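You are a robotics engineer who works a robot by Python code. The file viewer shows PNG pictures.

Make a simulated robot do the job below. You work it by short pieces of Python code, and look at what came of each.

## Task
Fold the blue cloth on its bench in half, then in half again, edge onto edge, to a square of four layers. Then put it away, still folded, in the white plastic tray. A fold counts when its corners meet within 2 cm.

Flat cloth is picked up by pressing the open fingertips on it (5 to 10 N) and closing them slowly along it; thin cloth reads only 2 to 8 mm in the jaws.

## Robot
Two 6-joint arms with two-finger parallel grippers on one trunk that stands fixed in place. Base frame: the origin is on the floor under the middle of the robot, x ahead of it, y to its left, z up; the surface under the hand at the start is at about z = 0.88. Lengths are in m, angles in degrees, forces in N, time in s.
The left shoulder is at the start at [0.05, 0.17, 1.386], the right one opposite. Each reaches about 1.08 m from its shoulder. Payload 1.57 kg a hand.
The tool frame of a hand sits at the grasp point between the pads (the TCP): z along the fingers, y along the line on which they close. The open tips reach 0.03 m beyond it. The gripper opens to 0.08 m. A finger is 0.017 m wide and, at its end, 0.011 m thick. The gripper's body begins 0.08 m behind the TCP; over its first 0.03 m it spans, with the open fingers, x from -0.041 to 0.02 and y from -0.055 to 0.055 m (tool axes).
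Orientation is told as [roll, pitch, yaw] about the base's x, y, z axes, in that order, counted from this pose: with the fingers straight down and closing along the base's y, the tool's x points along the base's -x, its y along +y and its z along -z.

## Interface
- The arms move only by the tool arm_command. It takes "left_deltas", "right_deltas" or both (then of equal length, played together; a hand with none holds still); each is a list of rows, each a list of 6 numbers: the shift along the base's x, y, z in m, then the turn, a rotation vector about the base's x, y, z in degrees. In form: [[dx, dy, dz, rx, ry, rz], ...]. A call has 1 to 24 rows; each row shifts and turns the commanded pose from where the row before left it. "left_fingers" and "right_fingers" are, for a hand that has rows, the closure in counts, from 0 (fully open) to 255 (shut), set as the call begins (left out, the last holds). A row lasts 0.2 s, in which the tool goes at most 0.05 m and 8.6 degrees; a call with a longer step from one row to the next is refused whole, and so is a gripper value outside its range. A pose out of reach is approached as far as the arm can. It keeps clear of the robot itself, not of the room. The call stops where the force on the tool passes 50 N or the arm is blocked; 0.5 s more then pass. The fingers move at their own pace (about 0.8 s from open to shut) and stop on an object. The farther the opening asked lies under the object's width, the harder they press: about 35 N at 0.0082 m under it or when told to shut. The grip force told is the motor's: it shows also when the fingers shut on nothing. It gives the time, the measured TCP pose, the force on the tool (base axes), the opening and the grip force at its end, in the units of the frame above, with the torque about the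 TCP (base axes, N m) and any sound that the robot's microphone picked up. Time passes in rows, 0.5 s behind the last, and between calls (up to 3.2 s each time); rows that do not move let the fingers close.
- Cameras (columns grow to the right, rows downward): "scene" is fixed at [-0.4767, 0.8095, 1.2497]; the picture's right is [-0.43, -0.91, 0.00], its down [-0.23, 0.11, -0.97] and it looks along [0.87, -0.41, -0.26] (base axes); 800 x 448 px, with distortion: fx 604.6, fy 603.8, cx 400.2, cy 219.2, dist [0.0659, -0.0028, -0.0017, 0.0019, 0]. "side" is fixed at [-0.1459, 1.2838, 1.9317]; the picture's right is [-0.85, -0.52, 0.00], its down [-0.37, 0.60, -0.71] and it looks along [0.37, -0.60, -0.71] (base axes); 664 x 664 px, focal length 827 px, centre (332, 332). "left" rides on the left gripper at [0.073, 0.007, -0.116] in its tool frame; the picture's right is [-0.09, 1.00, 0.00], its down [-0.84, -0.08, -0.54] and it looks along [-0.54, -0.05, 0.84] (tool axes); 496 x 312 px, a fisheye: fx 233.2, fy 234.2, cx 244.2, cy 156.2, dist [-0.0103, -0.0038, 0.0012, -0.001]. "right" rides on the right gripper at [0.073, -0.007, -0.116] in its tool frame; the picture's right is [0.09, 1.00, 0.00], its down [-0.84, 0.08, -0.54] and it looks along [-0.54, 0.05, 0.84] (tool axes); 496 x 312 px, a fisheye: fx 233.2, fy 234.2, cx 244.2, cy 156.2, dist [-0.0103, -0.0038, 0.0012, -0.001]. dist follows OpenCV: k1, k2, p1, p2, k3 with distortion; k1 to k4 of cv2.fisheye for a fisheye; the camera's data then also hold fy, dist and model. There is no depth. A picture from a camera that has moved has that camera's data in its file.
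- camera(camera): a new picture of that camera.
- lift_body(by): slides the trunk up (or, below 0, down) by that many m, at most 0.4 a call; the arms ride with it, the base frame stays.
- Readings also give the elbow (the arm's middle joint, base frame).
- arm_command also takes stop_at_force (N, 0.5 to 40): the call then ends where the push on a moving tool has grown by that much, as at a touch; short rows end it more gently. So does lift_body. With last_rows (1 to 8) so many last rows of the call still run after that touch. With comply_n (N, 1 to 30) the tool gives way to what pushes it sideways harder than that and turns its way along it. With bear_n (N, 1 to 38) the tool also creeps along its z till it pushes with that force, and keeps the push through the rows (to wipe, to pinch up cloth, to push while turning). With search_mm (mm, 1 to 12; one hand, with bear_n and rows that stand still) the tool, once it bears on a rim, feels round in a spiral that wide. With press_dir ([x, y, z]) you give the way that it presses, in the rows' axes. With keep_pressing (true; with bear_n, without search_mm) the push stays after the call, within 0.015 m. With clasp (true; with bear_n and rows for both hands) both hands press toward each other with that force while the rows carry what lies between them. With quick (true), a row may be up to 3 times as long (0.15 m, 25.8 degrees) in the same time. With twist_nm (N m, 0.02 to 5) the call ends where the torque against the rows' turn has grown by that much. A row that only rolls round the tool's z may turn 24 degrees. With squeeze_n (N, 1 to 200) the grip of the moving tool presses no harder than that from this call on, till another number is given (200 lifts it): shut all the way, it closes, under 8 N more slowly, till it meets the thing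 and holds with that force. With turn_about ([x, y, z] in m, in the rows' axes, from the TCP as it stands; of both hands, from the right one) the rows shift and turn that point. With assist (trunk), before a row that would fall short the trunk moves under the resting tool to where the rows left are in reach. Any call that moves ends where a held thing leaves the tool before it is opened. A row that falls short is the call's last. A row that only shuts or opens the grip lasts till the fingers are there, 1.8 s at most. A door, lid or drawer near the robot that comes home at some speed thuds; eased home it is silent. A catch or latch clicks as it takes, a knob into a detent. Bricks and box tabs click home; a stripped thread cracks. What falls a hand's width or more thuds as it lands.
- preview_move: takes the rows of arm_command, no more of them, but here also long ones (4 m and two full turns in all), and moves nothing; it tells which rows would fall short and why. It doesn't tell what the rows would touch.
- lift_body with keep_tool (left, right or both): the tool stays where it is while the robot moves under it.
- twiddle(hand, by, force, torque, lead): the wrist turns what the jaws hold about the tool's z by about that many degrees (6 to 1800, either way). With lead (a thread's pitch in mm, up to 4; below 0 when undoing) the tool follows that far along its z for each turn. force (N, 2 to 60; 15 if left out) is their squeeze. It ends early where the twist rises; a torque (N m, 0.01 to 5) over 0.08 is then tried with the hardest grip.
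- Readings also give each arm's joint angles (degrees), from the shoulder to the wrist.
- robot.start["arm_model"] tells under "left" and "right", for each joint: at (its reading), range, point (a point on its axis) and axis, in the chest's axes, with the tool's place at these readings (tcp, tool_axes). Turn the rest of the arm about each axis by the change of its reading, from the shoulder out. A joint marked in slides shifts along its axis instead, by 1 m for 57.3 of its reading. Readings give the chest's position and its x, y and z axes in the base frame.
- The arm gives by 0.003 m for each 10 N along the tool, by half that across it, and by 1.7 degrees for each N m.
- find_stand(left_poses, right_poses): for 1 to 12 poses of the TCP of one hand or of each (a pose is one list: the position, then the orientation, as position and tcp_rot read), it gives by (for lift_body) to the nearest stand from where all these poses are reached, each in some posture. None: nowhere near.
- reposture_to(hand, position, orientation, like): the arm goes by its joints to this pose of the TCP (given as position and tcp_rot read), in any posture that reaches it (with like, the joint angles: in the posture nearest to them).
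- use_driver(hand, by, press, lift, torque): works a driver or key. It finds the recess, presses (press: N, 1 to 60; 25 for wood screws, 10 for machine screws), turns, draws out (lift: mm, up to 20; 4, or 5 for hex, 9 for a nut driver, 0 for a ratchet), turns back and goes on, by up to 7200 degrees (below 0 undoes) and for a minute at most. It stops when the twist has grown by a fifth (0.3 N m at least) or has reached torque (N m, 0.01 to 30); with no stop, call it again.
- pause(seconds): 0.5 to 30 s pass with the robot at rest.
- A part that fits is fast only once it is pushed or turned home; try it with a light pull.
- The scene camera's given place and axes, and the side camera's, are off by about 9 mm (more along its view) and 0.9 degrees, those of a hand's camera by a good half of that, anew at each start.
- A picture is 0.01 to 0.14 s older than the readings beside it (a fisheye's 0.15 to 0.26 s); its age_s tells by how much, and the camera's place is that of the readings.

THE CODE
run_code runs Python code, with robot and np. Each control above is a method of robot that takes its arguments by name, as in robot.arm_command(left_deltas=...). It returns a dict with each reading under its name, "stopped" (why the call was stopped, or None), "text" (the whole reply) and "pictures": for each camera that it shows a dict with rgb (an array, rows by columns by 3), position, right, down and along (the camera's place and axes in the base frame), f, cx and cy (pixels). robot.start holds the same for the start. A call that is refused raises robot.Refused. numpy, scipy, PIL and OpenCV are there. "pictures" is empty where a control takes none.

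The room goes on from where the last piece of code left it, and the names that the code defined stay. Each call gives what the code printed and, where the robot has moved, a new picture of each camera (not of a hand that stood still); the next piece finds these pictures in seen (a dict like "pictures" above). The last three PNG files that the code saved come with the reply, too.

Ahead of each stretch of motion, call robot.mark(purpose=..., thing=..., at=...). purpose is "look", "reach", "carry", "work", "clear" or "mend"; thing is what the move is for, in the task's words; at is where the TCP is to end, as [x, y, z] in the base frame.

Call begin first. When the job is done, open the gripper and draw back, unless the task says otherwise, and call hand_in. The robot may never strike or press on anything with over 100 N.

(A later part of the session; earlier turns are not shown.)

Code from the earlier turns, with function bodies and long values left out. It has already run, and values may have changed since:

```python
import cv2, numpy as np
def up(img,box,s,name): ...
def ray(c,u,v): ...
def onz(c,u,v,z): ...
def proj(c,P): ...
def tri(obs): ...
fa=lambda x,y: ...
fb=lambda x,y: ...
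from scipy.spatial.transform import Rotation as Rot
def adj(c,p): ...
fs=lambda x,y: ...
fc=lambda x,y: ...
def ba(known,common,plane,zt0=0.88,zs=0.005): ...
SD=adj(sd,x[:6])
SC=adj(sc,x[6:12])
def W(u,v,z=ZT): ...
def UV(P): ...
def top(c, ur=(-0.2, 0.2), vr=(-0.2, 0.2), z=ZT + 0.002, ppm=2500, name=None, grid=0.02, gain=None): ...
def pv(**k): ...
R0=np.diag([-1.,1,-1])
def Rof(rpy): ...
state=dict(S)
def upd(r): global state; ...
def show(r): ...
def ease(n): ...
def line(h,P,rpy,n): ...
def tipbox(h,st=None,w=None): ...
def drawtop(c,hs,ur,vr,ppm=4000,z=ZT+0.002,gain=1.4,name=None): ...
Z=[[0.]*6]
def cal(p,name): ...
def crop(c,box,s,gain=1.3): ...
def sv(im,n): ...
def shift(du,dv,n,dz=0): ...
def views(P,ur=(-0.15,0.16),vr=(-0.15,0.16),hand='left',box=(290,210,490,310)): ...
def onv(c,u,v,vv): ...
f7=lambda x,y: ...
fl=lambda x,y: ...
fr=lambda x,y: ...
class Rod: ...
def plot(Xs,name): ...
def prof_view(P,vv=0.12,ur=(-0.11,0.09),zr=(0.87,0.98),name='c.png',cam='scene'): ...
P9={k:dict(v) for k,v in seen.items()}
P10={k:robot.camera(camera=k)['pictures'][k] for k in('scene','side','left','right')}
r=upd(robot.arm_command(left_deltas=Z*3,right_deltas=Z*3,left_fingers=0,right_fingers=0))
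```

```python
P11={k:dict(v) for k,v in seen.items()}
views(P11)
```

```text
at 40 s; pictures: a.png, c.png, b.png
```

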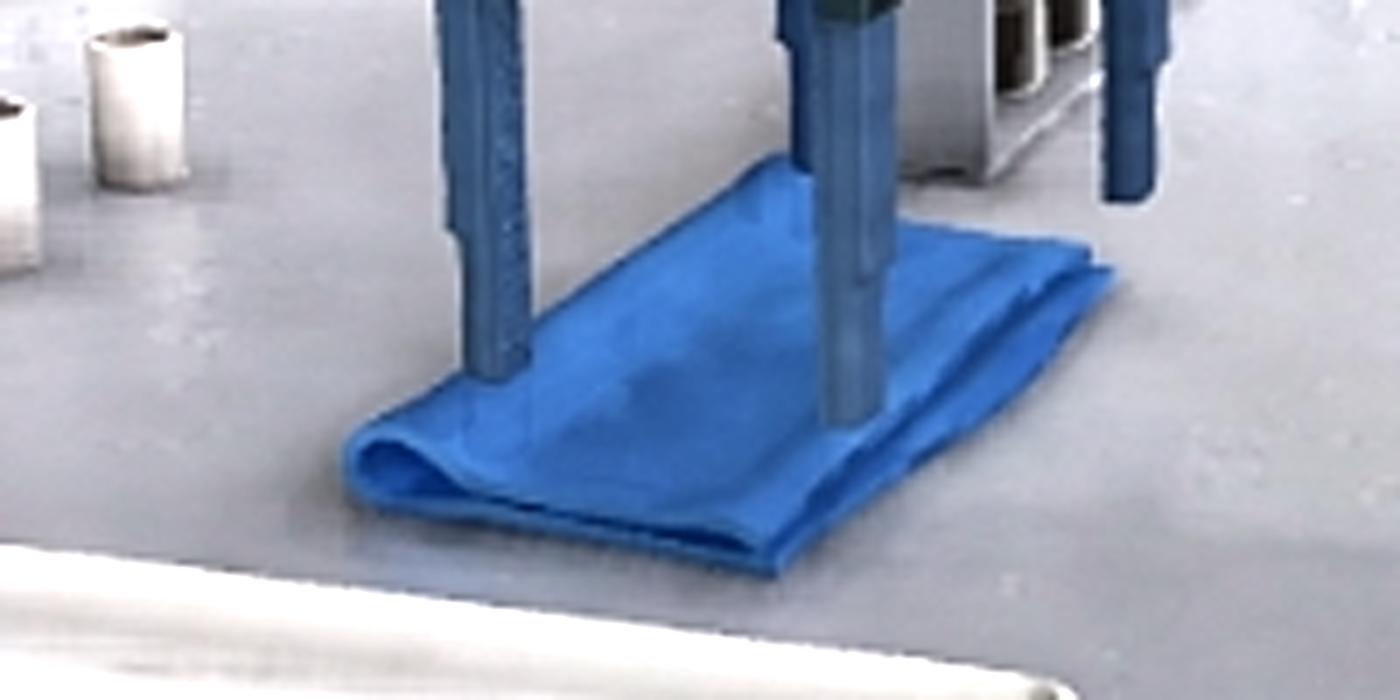

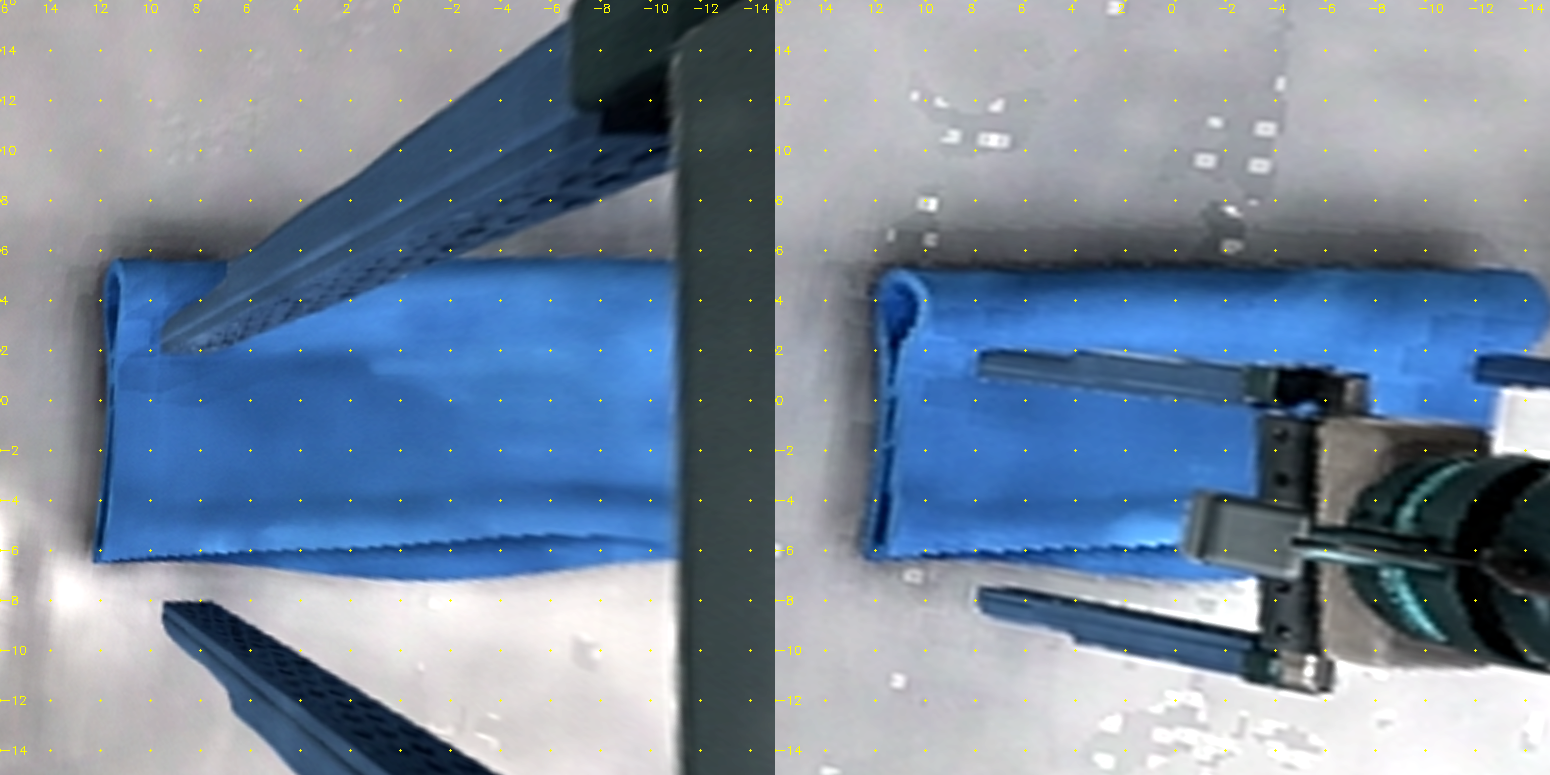

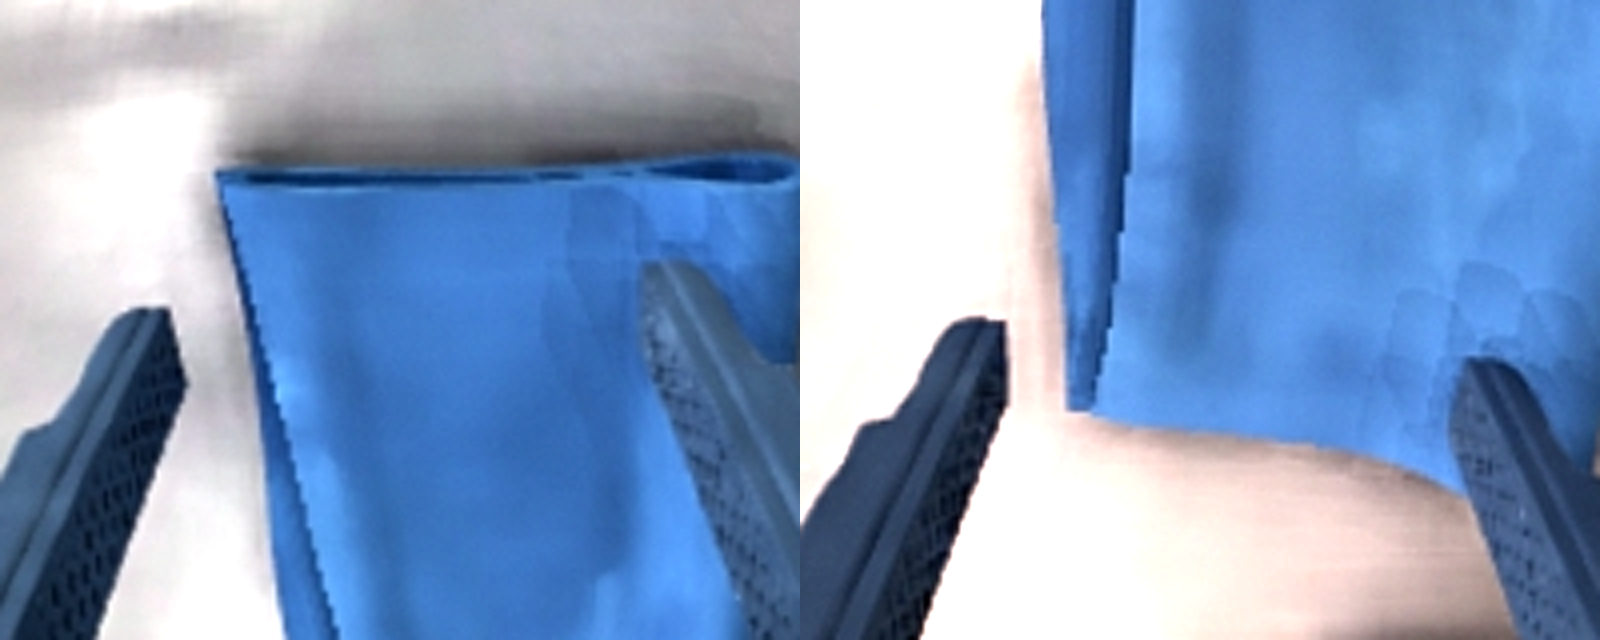

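```python
def toolR(rpy): return Rof(rpy).as_matrix()@R0
def wline(h,wxy,Rt,n):
    """rows that move the wrist centre level, and turn the tool to Rt (scipy Rotation, counted from fingers-down)"""
    p0=np.array(state[h+'_position']);r0=Rof(state[h+'_tcp_rot'])
    w0=p0-0.22*(r0.as_matrix()@R0)[:,2];w1=np.array([*wxy,w0[2]])
    rv=(Rt*r0.inv()).as_rotvec();s=ease(n);P=[]
    for k in s:
        r=Rot.from_rotvec(rv*k)*r0;P.append(w0+(w1-w0)*k+0.22*(r.as_matrix()@R0)[:,2])
    return [list(map(float,[*(P[i+1]-P[i]),*np.degrees(rv*(s[i+1]-s[i]))])) for i in range(n)],P
def camat(h,P,Rt):
    c=dict(P11[h]);Ra=toolR(state[h+'_tcp_rot']);Rb=Rt.as_matrix()@R0;D=Rb@Ra.T
    c['position']=P+D@(np.array(c['position'])-np.array(state[h+'_position']))
    for k in('right','down','along'):c[k]=D@np.array(c[k])
    return c
ims=[]
for phi,tilt,wv in[(0,35,-0.2),(-10,35,-0.2),(45,30,-0.25),(-20,20,-0.17)]:
    Rt=Rot.from_euler('xyz',[0,-tilt,41.4+phi],degrees=True)
    rows,Ps=wline('right',W(-0.283,wv)[:2],Rt,16)
    c=camat('right',Ps[-1],Rt);im=P11['right']['rgb'].copy()
    q=proj(c,[W(-0.064,-0.15,0.883),W(-0.064,-0.03,0.883),W(-0.064,0.12,0.883),W(0.05,0.12,0.883),W(0.05,-0.03,0.883),W(-0.064,-0.03,0.883),W(-0.064,0.0,0.96)])
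    cv2.polylines(im,[q.astype(np.int32)],False,(255,255,0),1);ims.append(im);print(phi,tilt,UV(Ps[-1]),UV(c['position']))
sv(np.vstack([np.hstack(ims[:2]),np.hstack(ims[2:])]),'a.png')
sv(top(P11['right'],(-0.1,0.1),(-0.16,0.0),z=0.889,ppm=4000,gain=1.6),'b.png')
```

```text
0 35 [-0.1568 -0.2     0.9842] [-0.2834 -0.2073  1.0361]
-10 35 [-0.1587 -0.2219  0.9842] [-0.2847 -0.2071  1.0361]
45 30 [-0.2052 -0.1722  0.9739] [-0.2861 -0.2633  1.0367]
-20 20 [-0.2123 -0.1957  0.9577] [-0.3171 -0.1653  1.0406]
at 40 s; pictures: a.png, b.png
```

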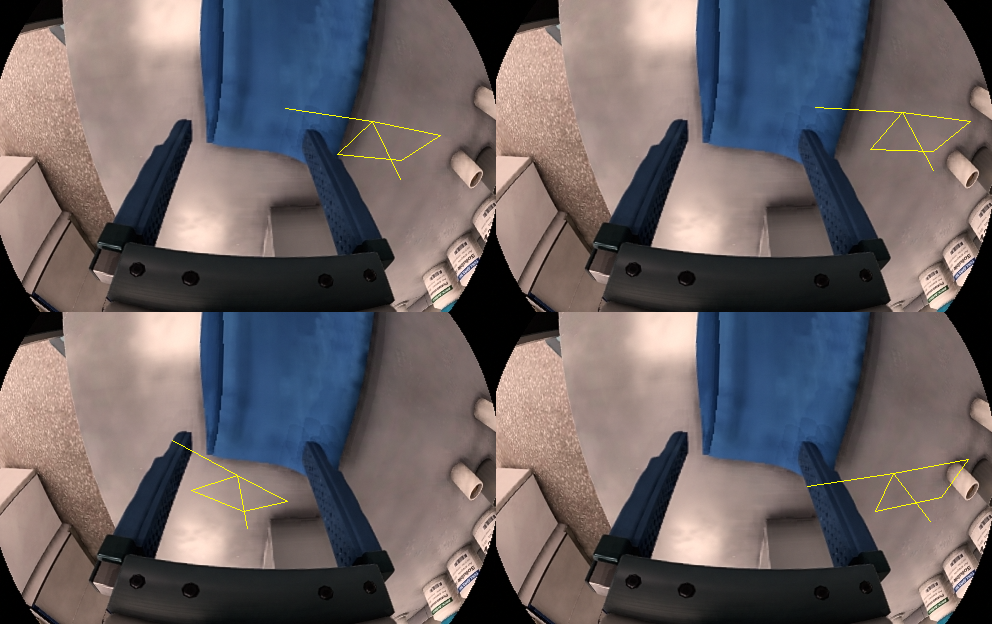

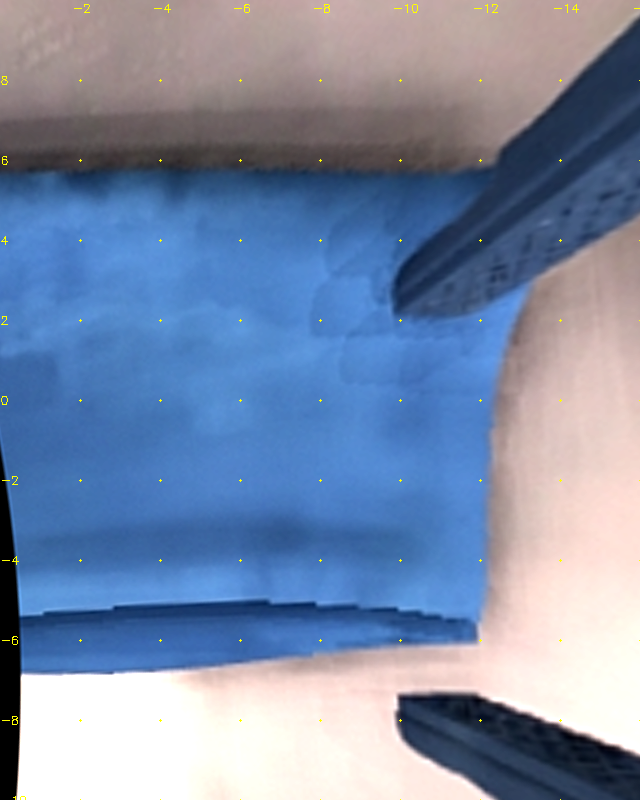

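```python
Rt=Rot.from_euler('xyz',[0,-35,41.4],degrees=True)
rd,_=wline('right',W(-0.283,-0.2)[:2],Rt,16)
ld,_=wline('left',W(-0.014,-0.087)[:2],Rof([0,0,41.4]),16)
t=robot.preview_move(left_deltas=ld,right_deltas=rd)['text'];print(t)
if 'every row is in reach' in t:
    robot.mark(purpose='reach',thing='blue cloth, short end for the second fold',at=list(map(float,W(-0.014,-0.087,0.917))))
    r=upd(robot.arm_command(left_deltas=ld,right_deltas=rd,left_fingers=113));show(r)
```

```text
every row is in reach
stopped: None t 43.6 chest z 1.1644
left uvz [-0.0137 -0.0872  0.9433] rot [0.1, -0.1, 41.7] F [-0.8, 1.2, 0.8] T [-0.01, -0.03, -0.02] open 0.045 gf 0.0 q [14.6, 0.0, 2.2, 3.5, -0.1, -90.0, 27.1]
right uvz [-0.1555 -0.2002  0.9842] rot [0.0, -35.2, 41.8] F [0.0, 0.4, -0.3] T [0.0, 0.01, 0.01] open 0.0801 gf 0.0 q [-29.6, 0.0, 0.1, 0.4, 8.4, -55.6, -14.9]
at 44 s; pictures: scene, right, left, side
```

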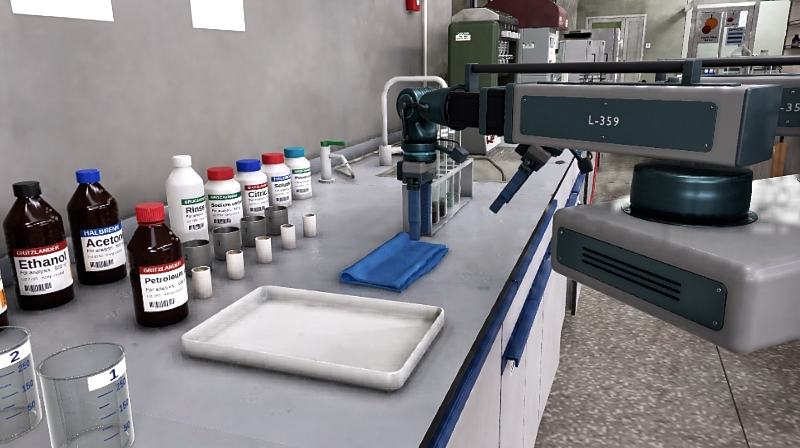

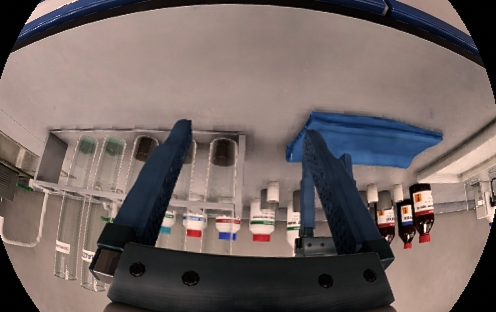

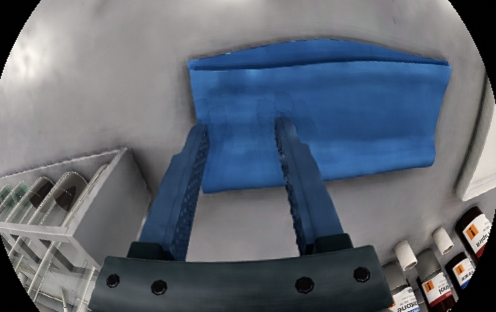

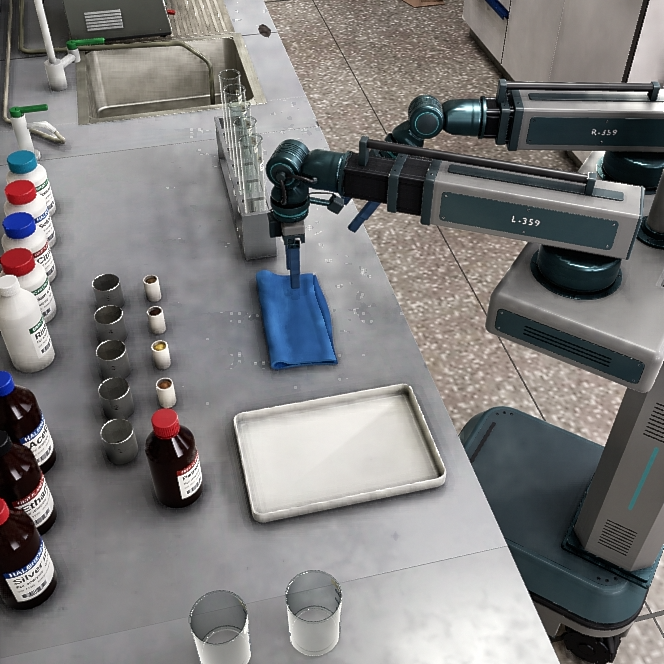

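```python
P12={k:dict(v) for k,v in seen.items()}
drawtop(P12['left'],['left'],(-0.1,0.1),(-0.16,0.16),ppm=4000,z=0.888,name='a.png')
```

```text
at 44 s; pictures: a.png
```

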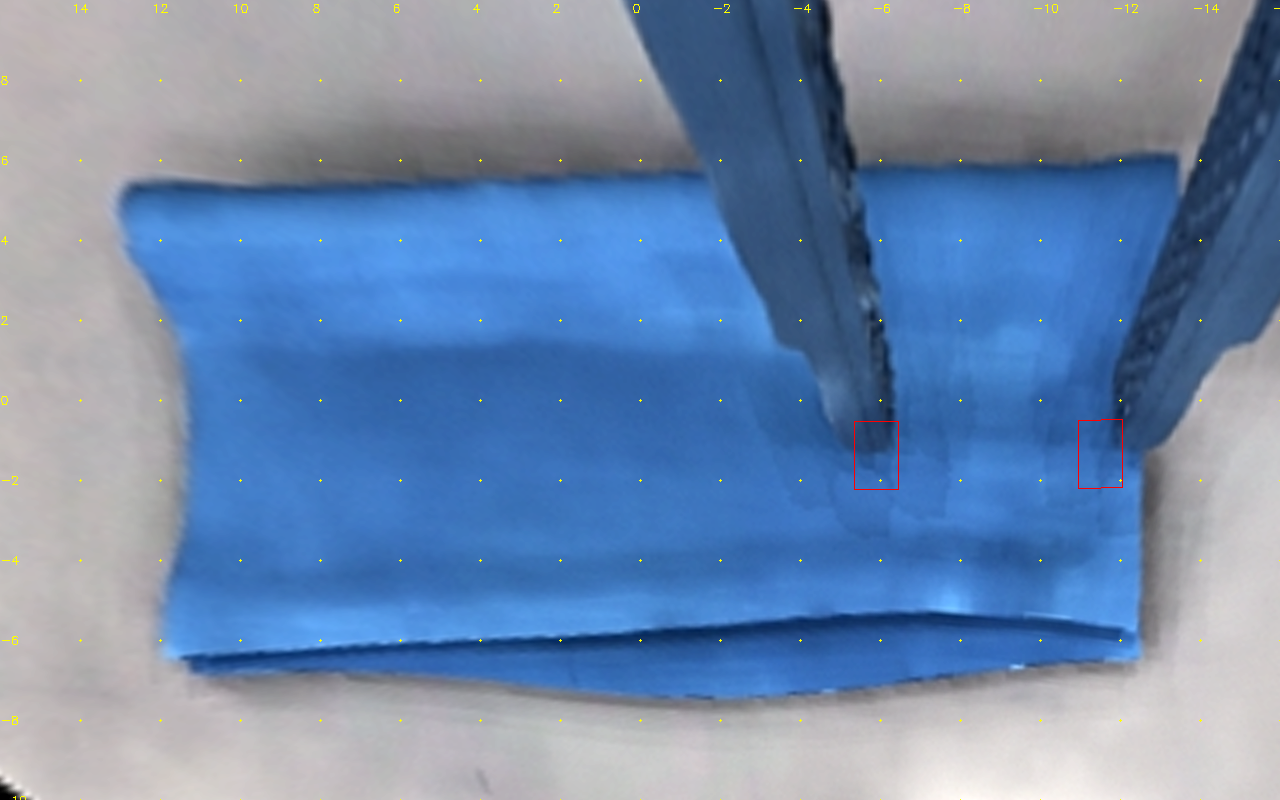

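```python
r=upd(robot.lift_body(by=-0.032,stop_at_force=5));show(r)
f=r['left_contact_force'][2]
robot.mark(purpose='work',thing='blue cloth, pinch up both layers of the short end',at=list(map(float,W(-0.014,-0.087,0.916))))
if f<5:
    r=upd(robot.lift_body(by=-(7.5-f)/6000));show(r);f=r['left_contact_force'][2]
if 4.5<f<12:
    r=upd(robot.arm_command(left_deltas=Z*6,left_fingers=255,squeeze_n=20));show(r)
```

```text
stopped: the force on the tool changed by as much as was asked; the commanded pose is now the measured one t 46.1 chest z 1.1372
left uvz [-0.0139 -0.0858  0.9165] rot [0.1, -0.1, 41.6] F [-1.2, 1.8, 3.6] T [0.04, -0.03, 0.0] open 0.045 gf 0.0 q [14.6, 0.0, 2.2, 3.4, -0.1, -90.0, 27.0]
right uvz [-0.1564 -0.2009  0.9575] rot [-0.1, -35.1, 41.8] F [0.7, 0.3, 0.6] T [-0.02, -0.04, -0.01] open 0.0801 gf 0.1 q [-29.6, 0.0, 0.1, 0.4, 8.4, -55.6, -14.7]
stopped: None t 46.6 chest z 1.1359
left uvz [-0.0154 -0.086   0.9159] rot [0.1, -0.1, 41.6] F [-0.1, 2.0, 10.1] T [0.08, -0.02, 0.0] open 0.045 gf 0.2 q [14.6, 0.0, 2.2, 3.5, -0.2, -89.9, 27.0]
right uvz [-0.1569 -0.1994  0.9568] rot [-0.1, -35.1, 41.8] F [0.3, 0.2, -0.1] T [0.0, 0.03, -0.02] open 0.0801 gf 0.1 q [-29.6, 0.0, 0.1, 0.4, 8.4, -55.6, -14.7]
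stopped: None t 49.8 chest z 1.1359
left uvz [-0.0152 -0.0871  0.9152] rot [0.2, 0.1, 41.7] F [-0.6, 0.0, 13.7] T [0.01, 0.03, 0.02] open 0.0091 gf 19.8 q [14.5, 0.0, 2.2, 3.5, -0.2, -90.2, 27.1]
right uvz [-0.1571 -0.1994  0.9569] rot [-0.1, -35.2, 41.8] F [0.5, 0.4, 0.1] T [0.0, 0.0, 0.0] open 0.0801 gf 0.0 q [-29.7, 0.0, 0.1, 0.4, 8.3, -55.6, -14.7]
at 50 s; pictures: scene, right, left, side
```

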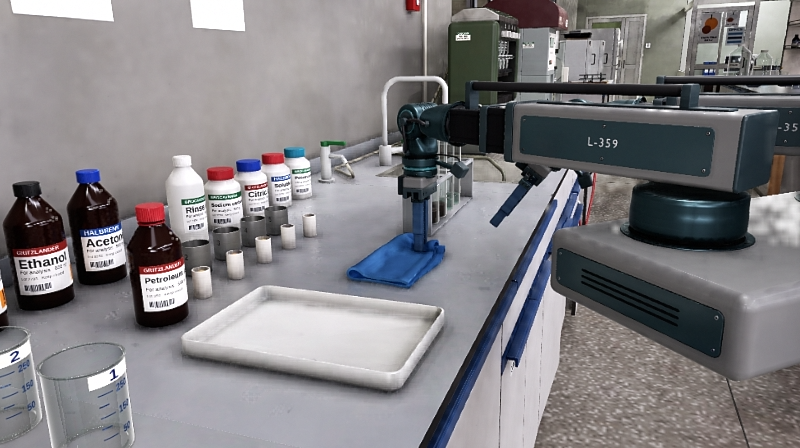

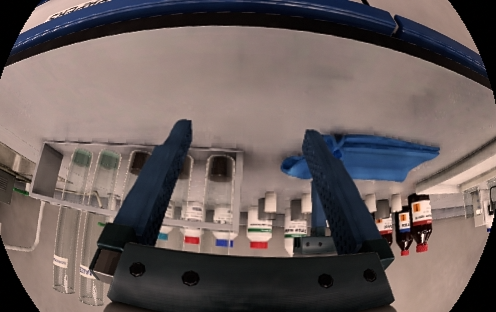

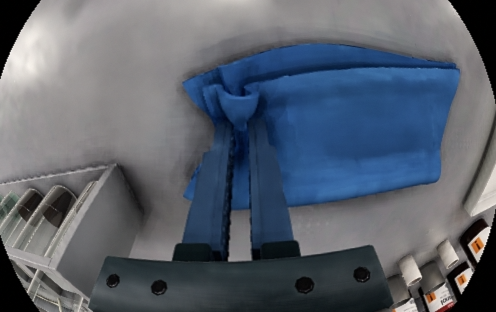

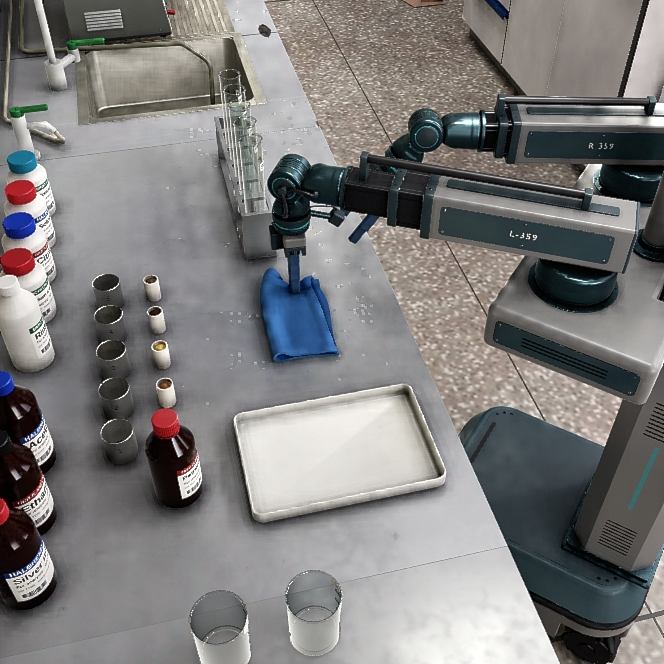

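```python
P13={k:dict(v) for k,v in seen.items()}
def views2(P,lb=(160,20,480,220),rb=(260,90,470,220),sb=(320,210,480,310)):
    sv(crop(P['left'],lb,4,1.6),'a.png')
    sv(np.hstack([crop(P['scene'],sb,5),crop(P['side'],(235,255,360,380),4,1.4)]),'b.png')
    sv(crop(P['right'],rb,6,1.8)[::-1,::-1].copy(),'c.png')
views2(P13)
```

```text
at 50 s; pictures: a.png, b.png, c.png
```

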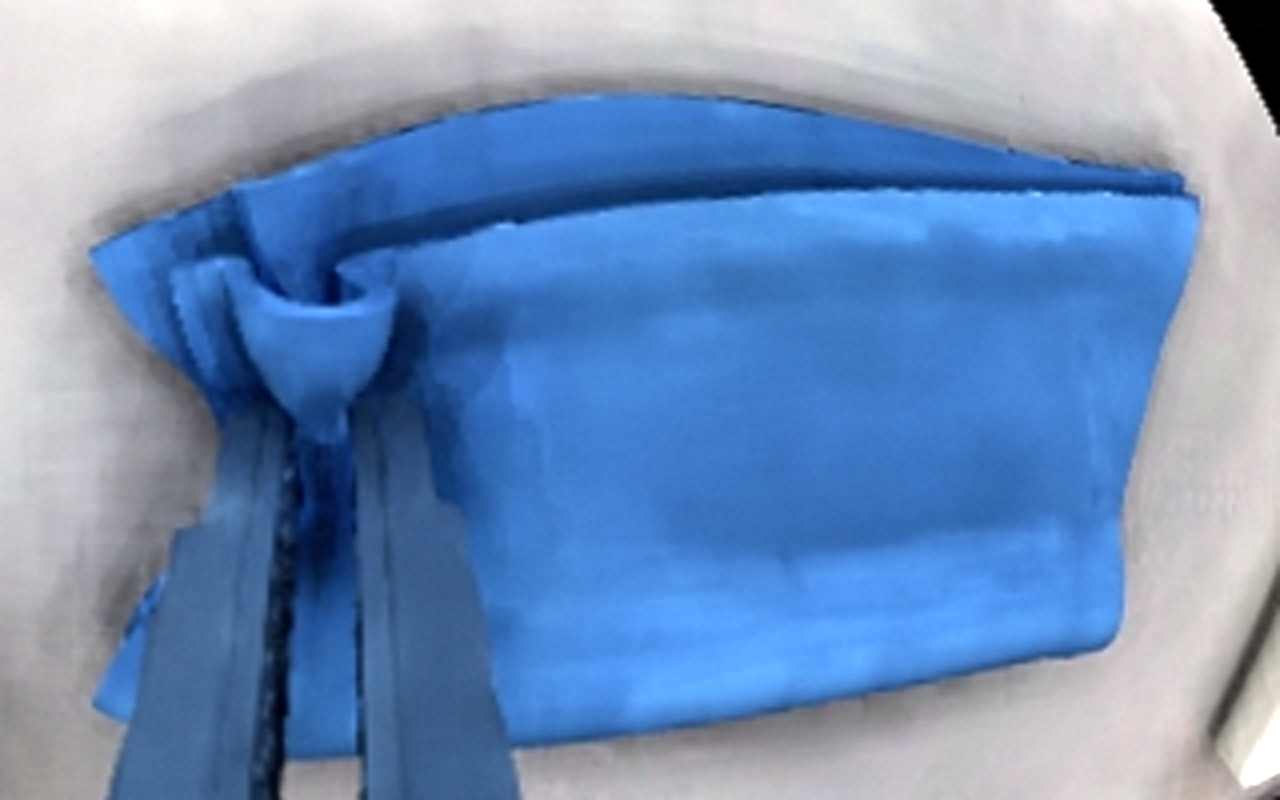

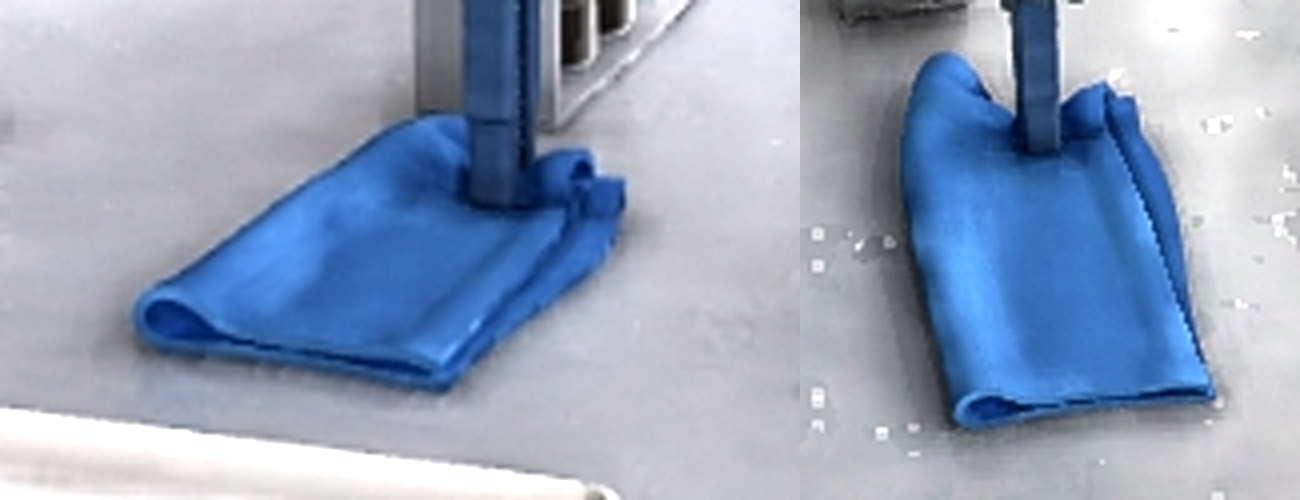

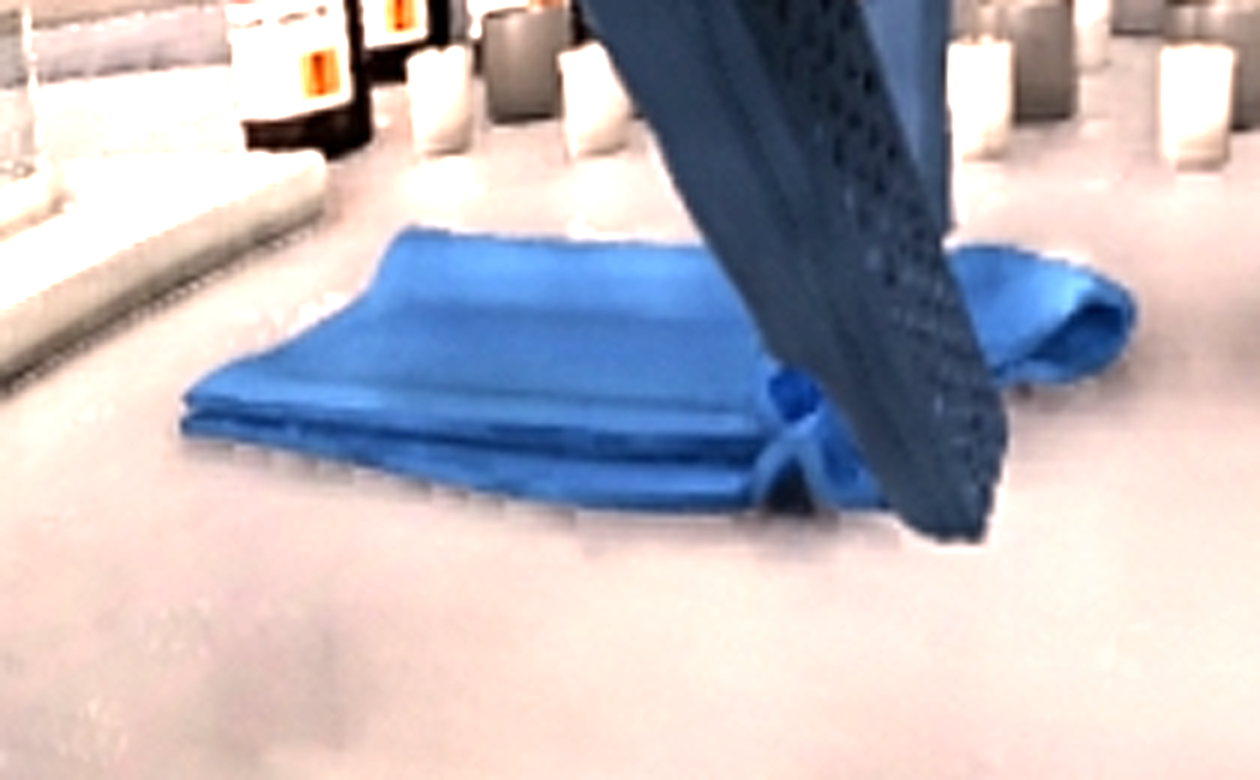

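```python
robot.mark(purpose='work',thing='blue cloth, second fold',at=list(map(float,W(-0.015,0.0,0.945))))
r=upd(robot.lift_body(by=0.075));show(r)
def snap(): return {k:robot.camera(camera=k)['pictures'][k] for k in('scene','side','left','right')}
P14=snap();views2(P14,rb=(260,50,470,200),sb=(320,190,480,290))
```

```text
stopped: None t 51.2 chest z 1.2112
left uvz [-0.0142 -0.0868  0.9893] rot [0.2, 0.1, 41.7] F [-0.6, 0.3, -0.5] T [0.0, 0.0, 0.02] open 0.0086 gf 18.2 q [14.5, 0.0, 2.2, 3.5, -0.1, -90.2, 27.1]
right uvz [-0.1568 -0.2009  1.0306] rot [-0.1, -35.2, 41.7] F [0.0, -0.3, -0.4] T [0.0, 0.0, 0.02] open 0.0801 gf 0.1 q [-29.5, 0.0, 0.2, 0.3, 8.4, -55.6, -14.8]
at 51 s; pictures: scene, right, left, side, a.png, b.png, c.png
```

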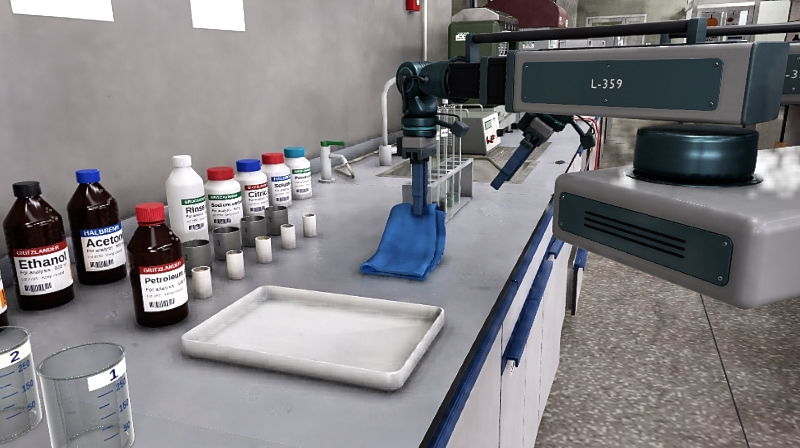

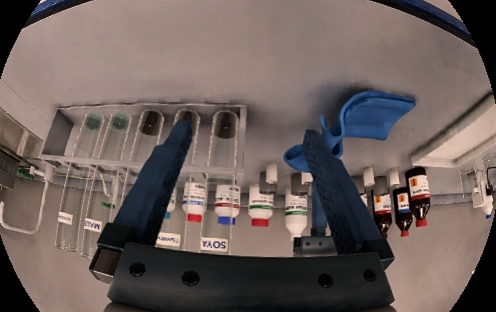

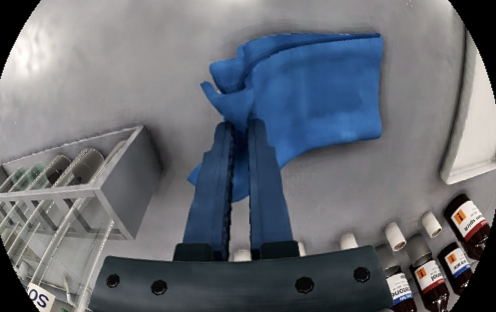

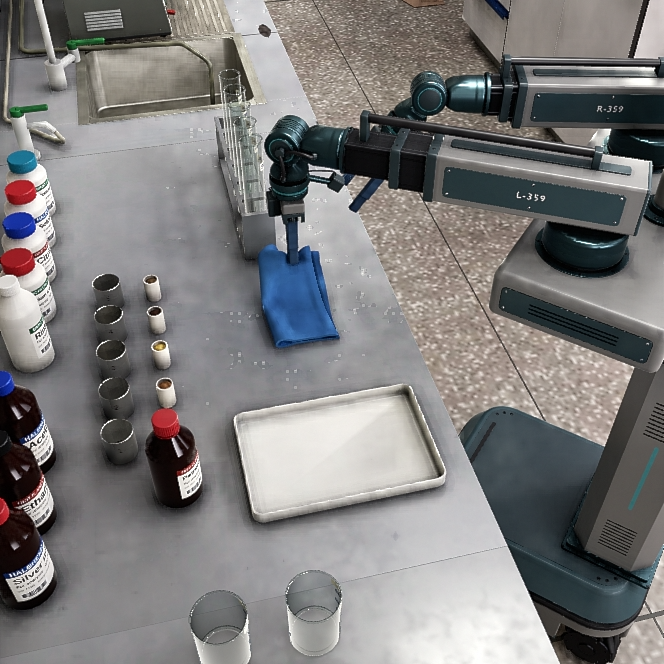

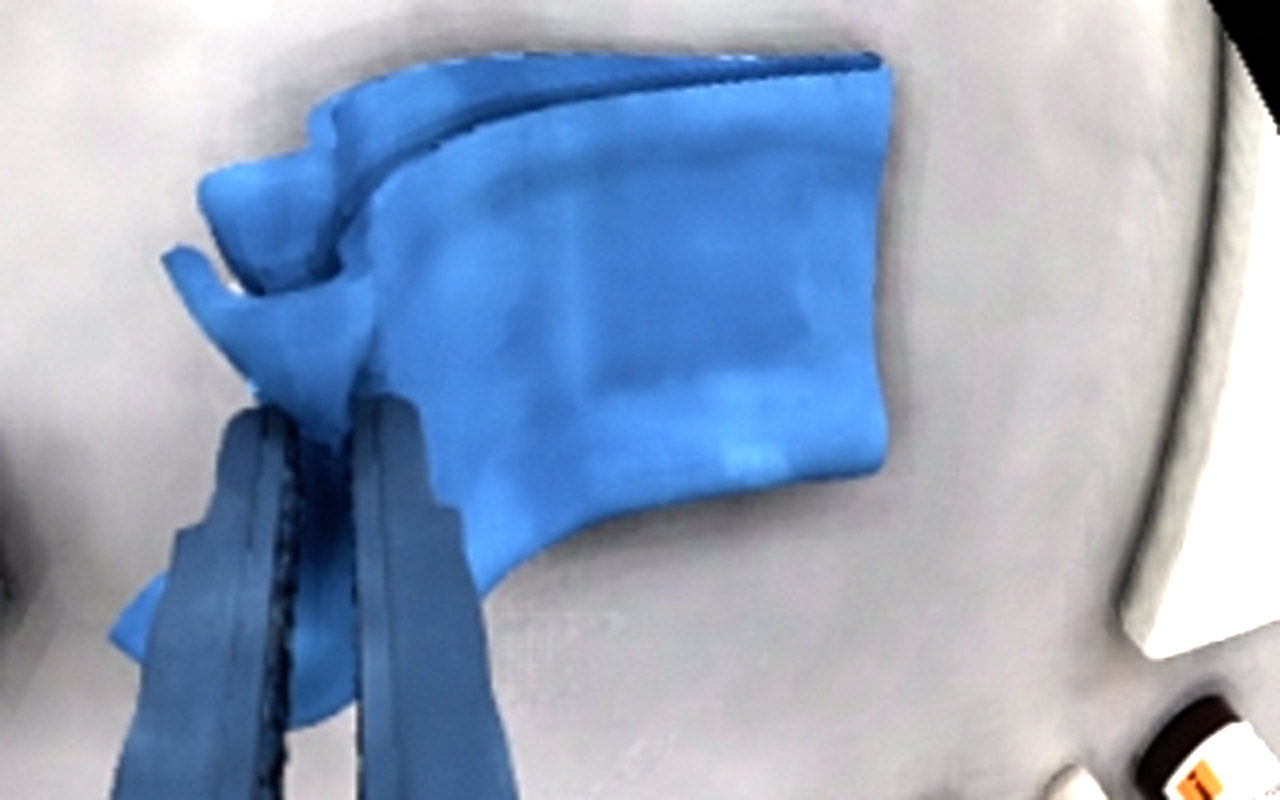

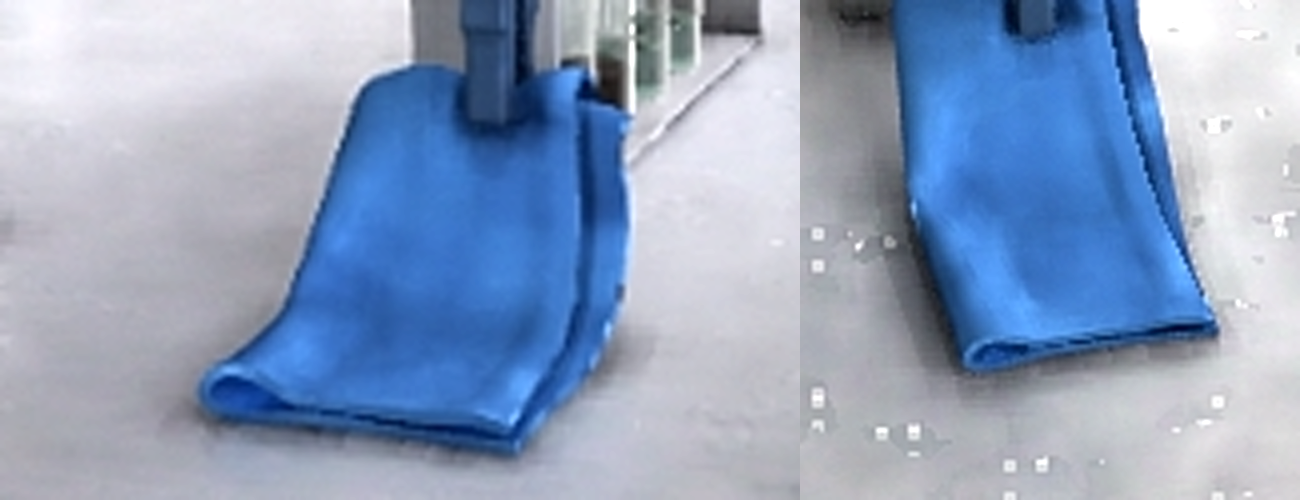

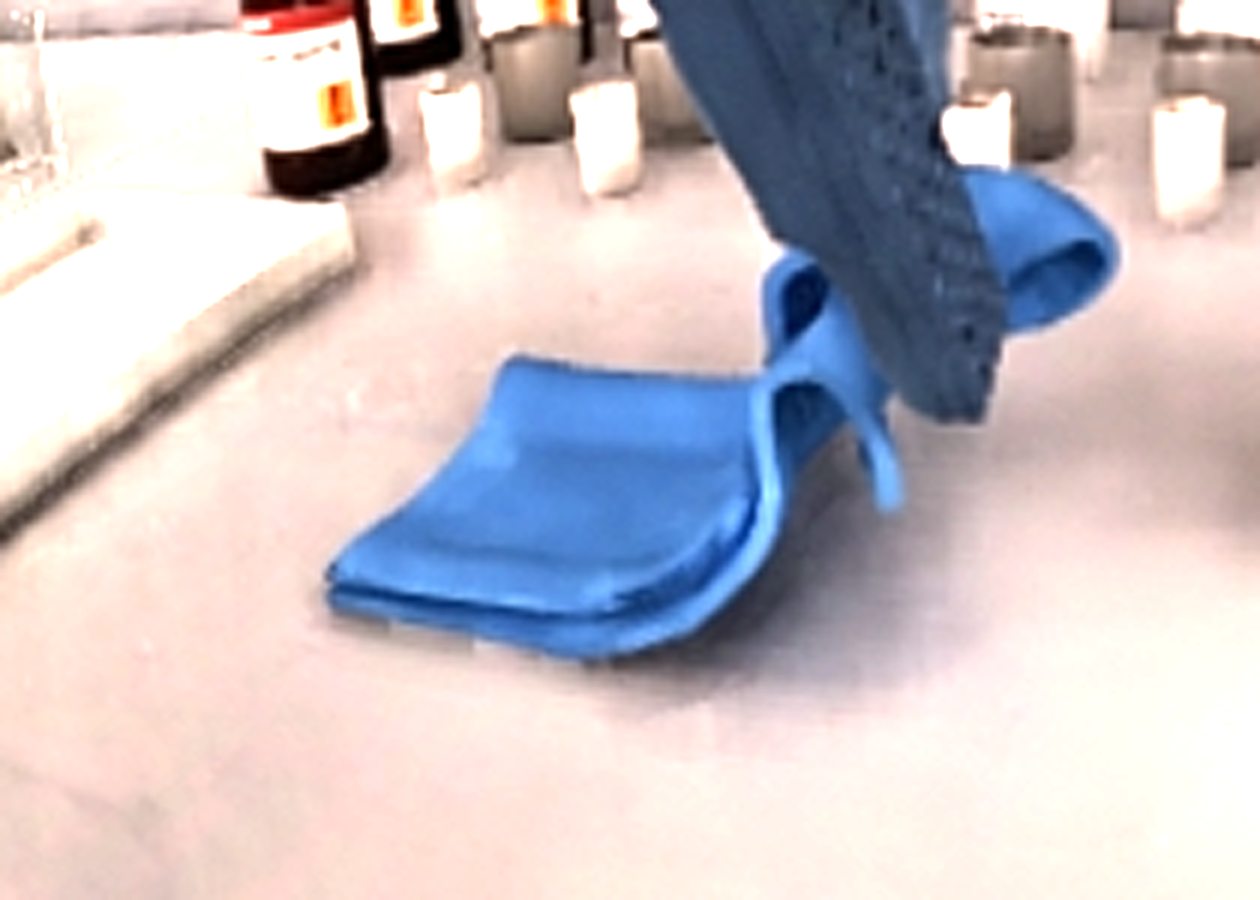

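```python
sv(np.hstack([top(P14['left'],(-0.12,0.1),(-0.13,0.1),z=0.885,ppm=3300,gain=1.4),top(cal(P14,'side'),(-0.12,0.1),(-0.13,0.1),z=0.885,ppm=3300,gain=1.4)]),'a.png')
fsc=lambda x,y:(320+x/5-0.5,190+y/5-0.5);fsd=lambda x,y:(235+(x-800)/4-0.5,255+y/4-0.5)
for nm,a,b in[('free corner low',(519,450),(1214,334)),('free corner top',(516,425),(1213,320)),('loop end',(200,395),(966,357))]:
    P,e=tri([(SC,*fsc(*a)),(SD,*fsd(*b))]);print(nm,UV(P),e)
```

```text
free corner low [-0.078   0.0569  0.88  ] [0.0014, 0.0014]
free corner top [-0.0772  0.0574  0.8892] [0.0012, 0.0012]
loop end [0.0375 0.0648 0.889 ] [0.0014, 0.0014]
at 51 s; pictures: a.png
```

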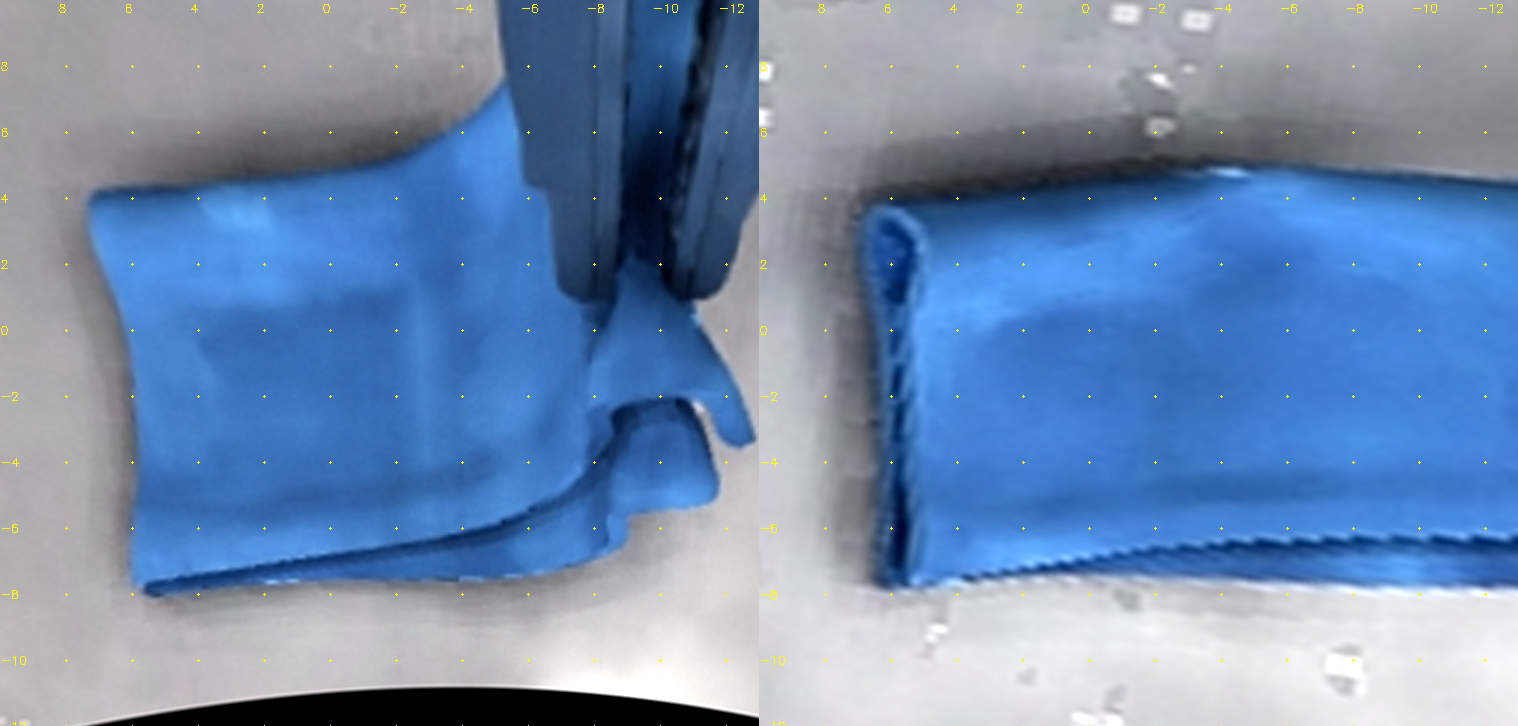

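```python
ld,_=wline('left',W(-0.0215,-0.035)[:2],Rof([0,0,46.5]),5)
r=upd(robot.arm_command(left_deltas=ld));show(r)
P15=snap();views2(P15,lb=(120,20,440,220),rb=(260,50,470,200),sb=(320,190,480,290))
```

```text
stopped: None t 52.7 chest z 1.2101
left uvz [-0.0218 -0.034   0.9898] rot [0.0, -0.3, 46.2] F [-0.1, -0.1, 0.7] T [0.04, -0.03, -0.06] open 0.0086 gf 18.6 q [19.9, 0.0, 1.4, 2.6, 0.0, -89.7, 26.3]
right uvz [-0.1561 -0.2001  1.0314] rot [-0.1, -35.2, 41.8] F [0.1, -1.4, 0.0] T [0.01, -0.01, -0.01] open 0.0801 gf 0.1 q [-29.7, 0.0, 0.2, 0.3, 8.4, -55.6, -14.7]
at 53 s; pictures: scene, left, side, a.png, b.png, c.png
```

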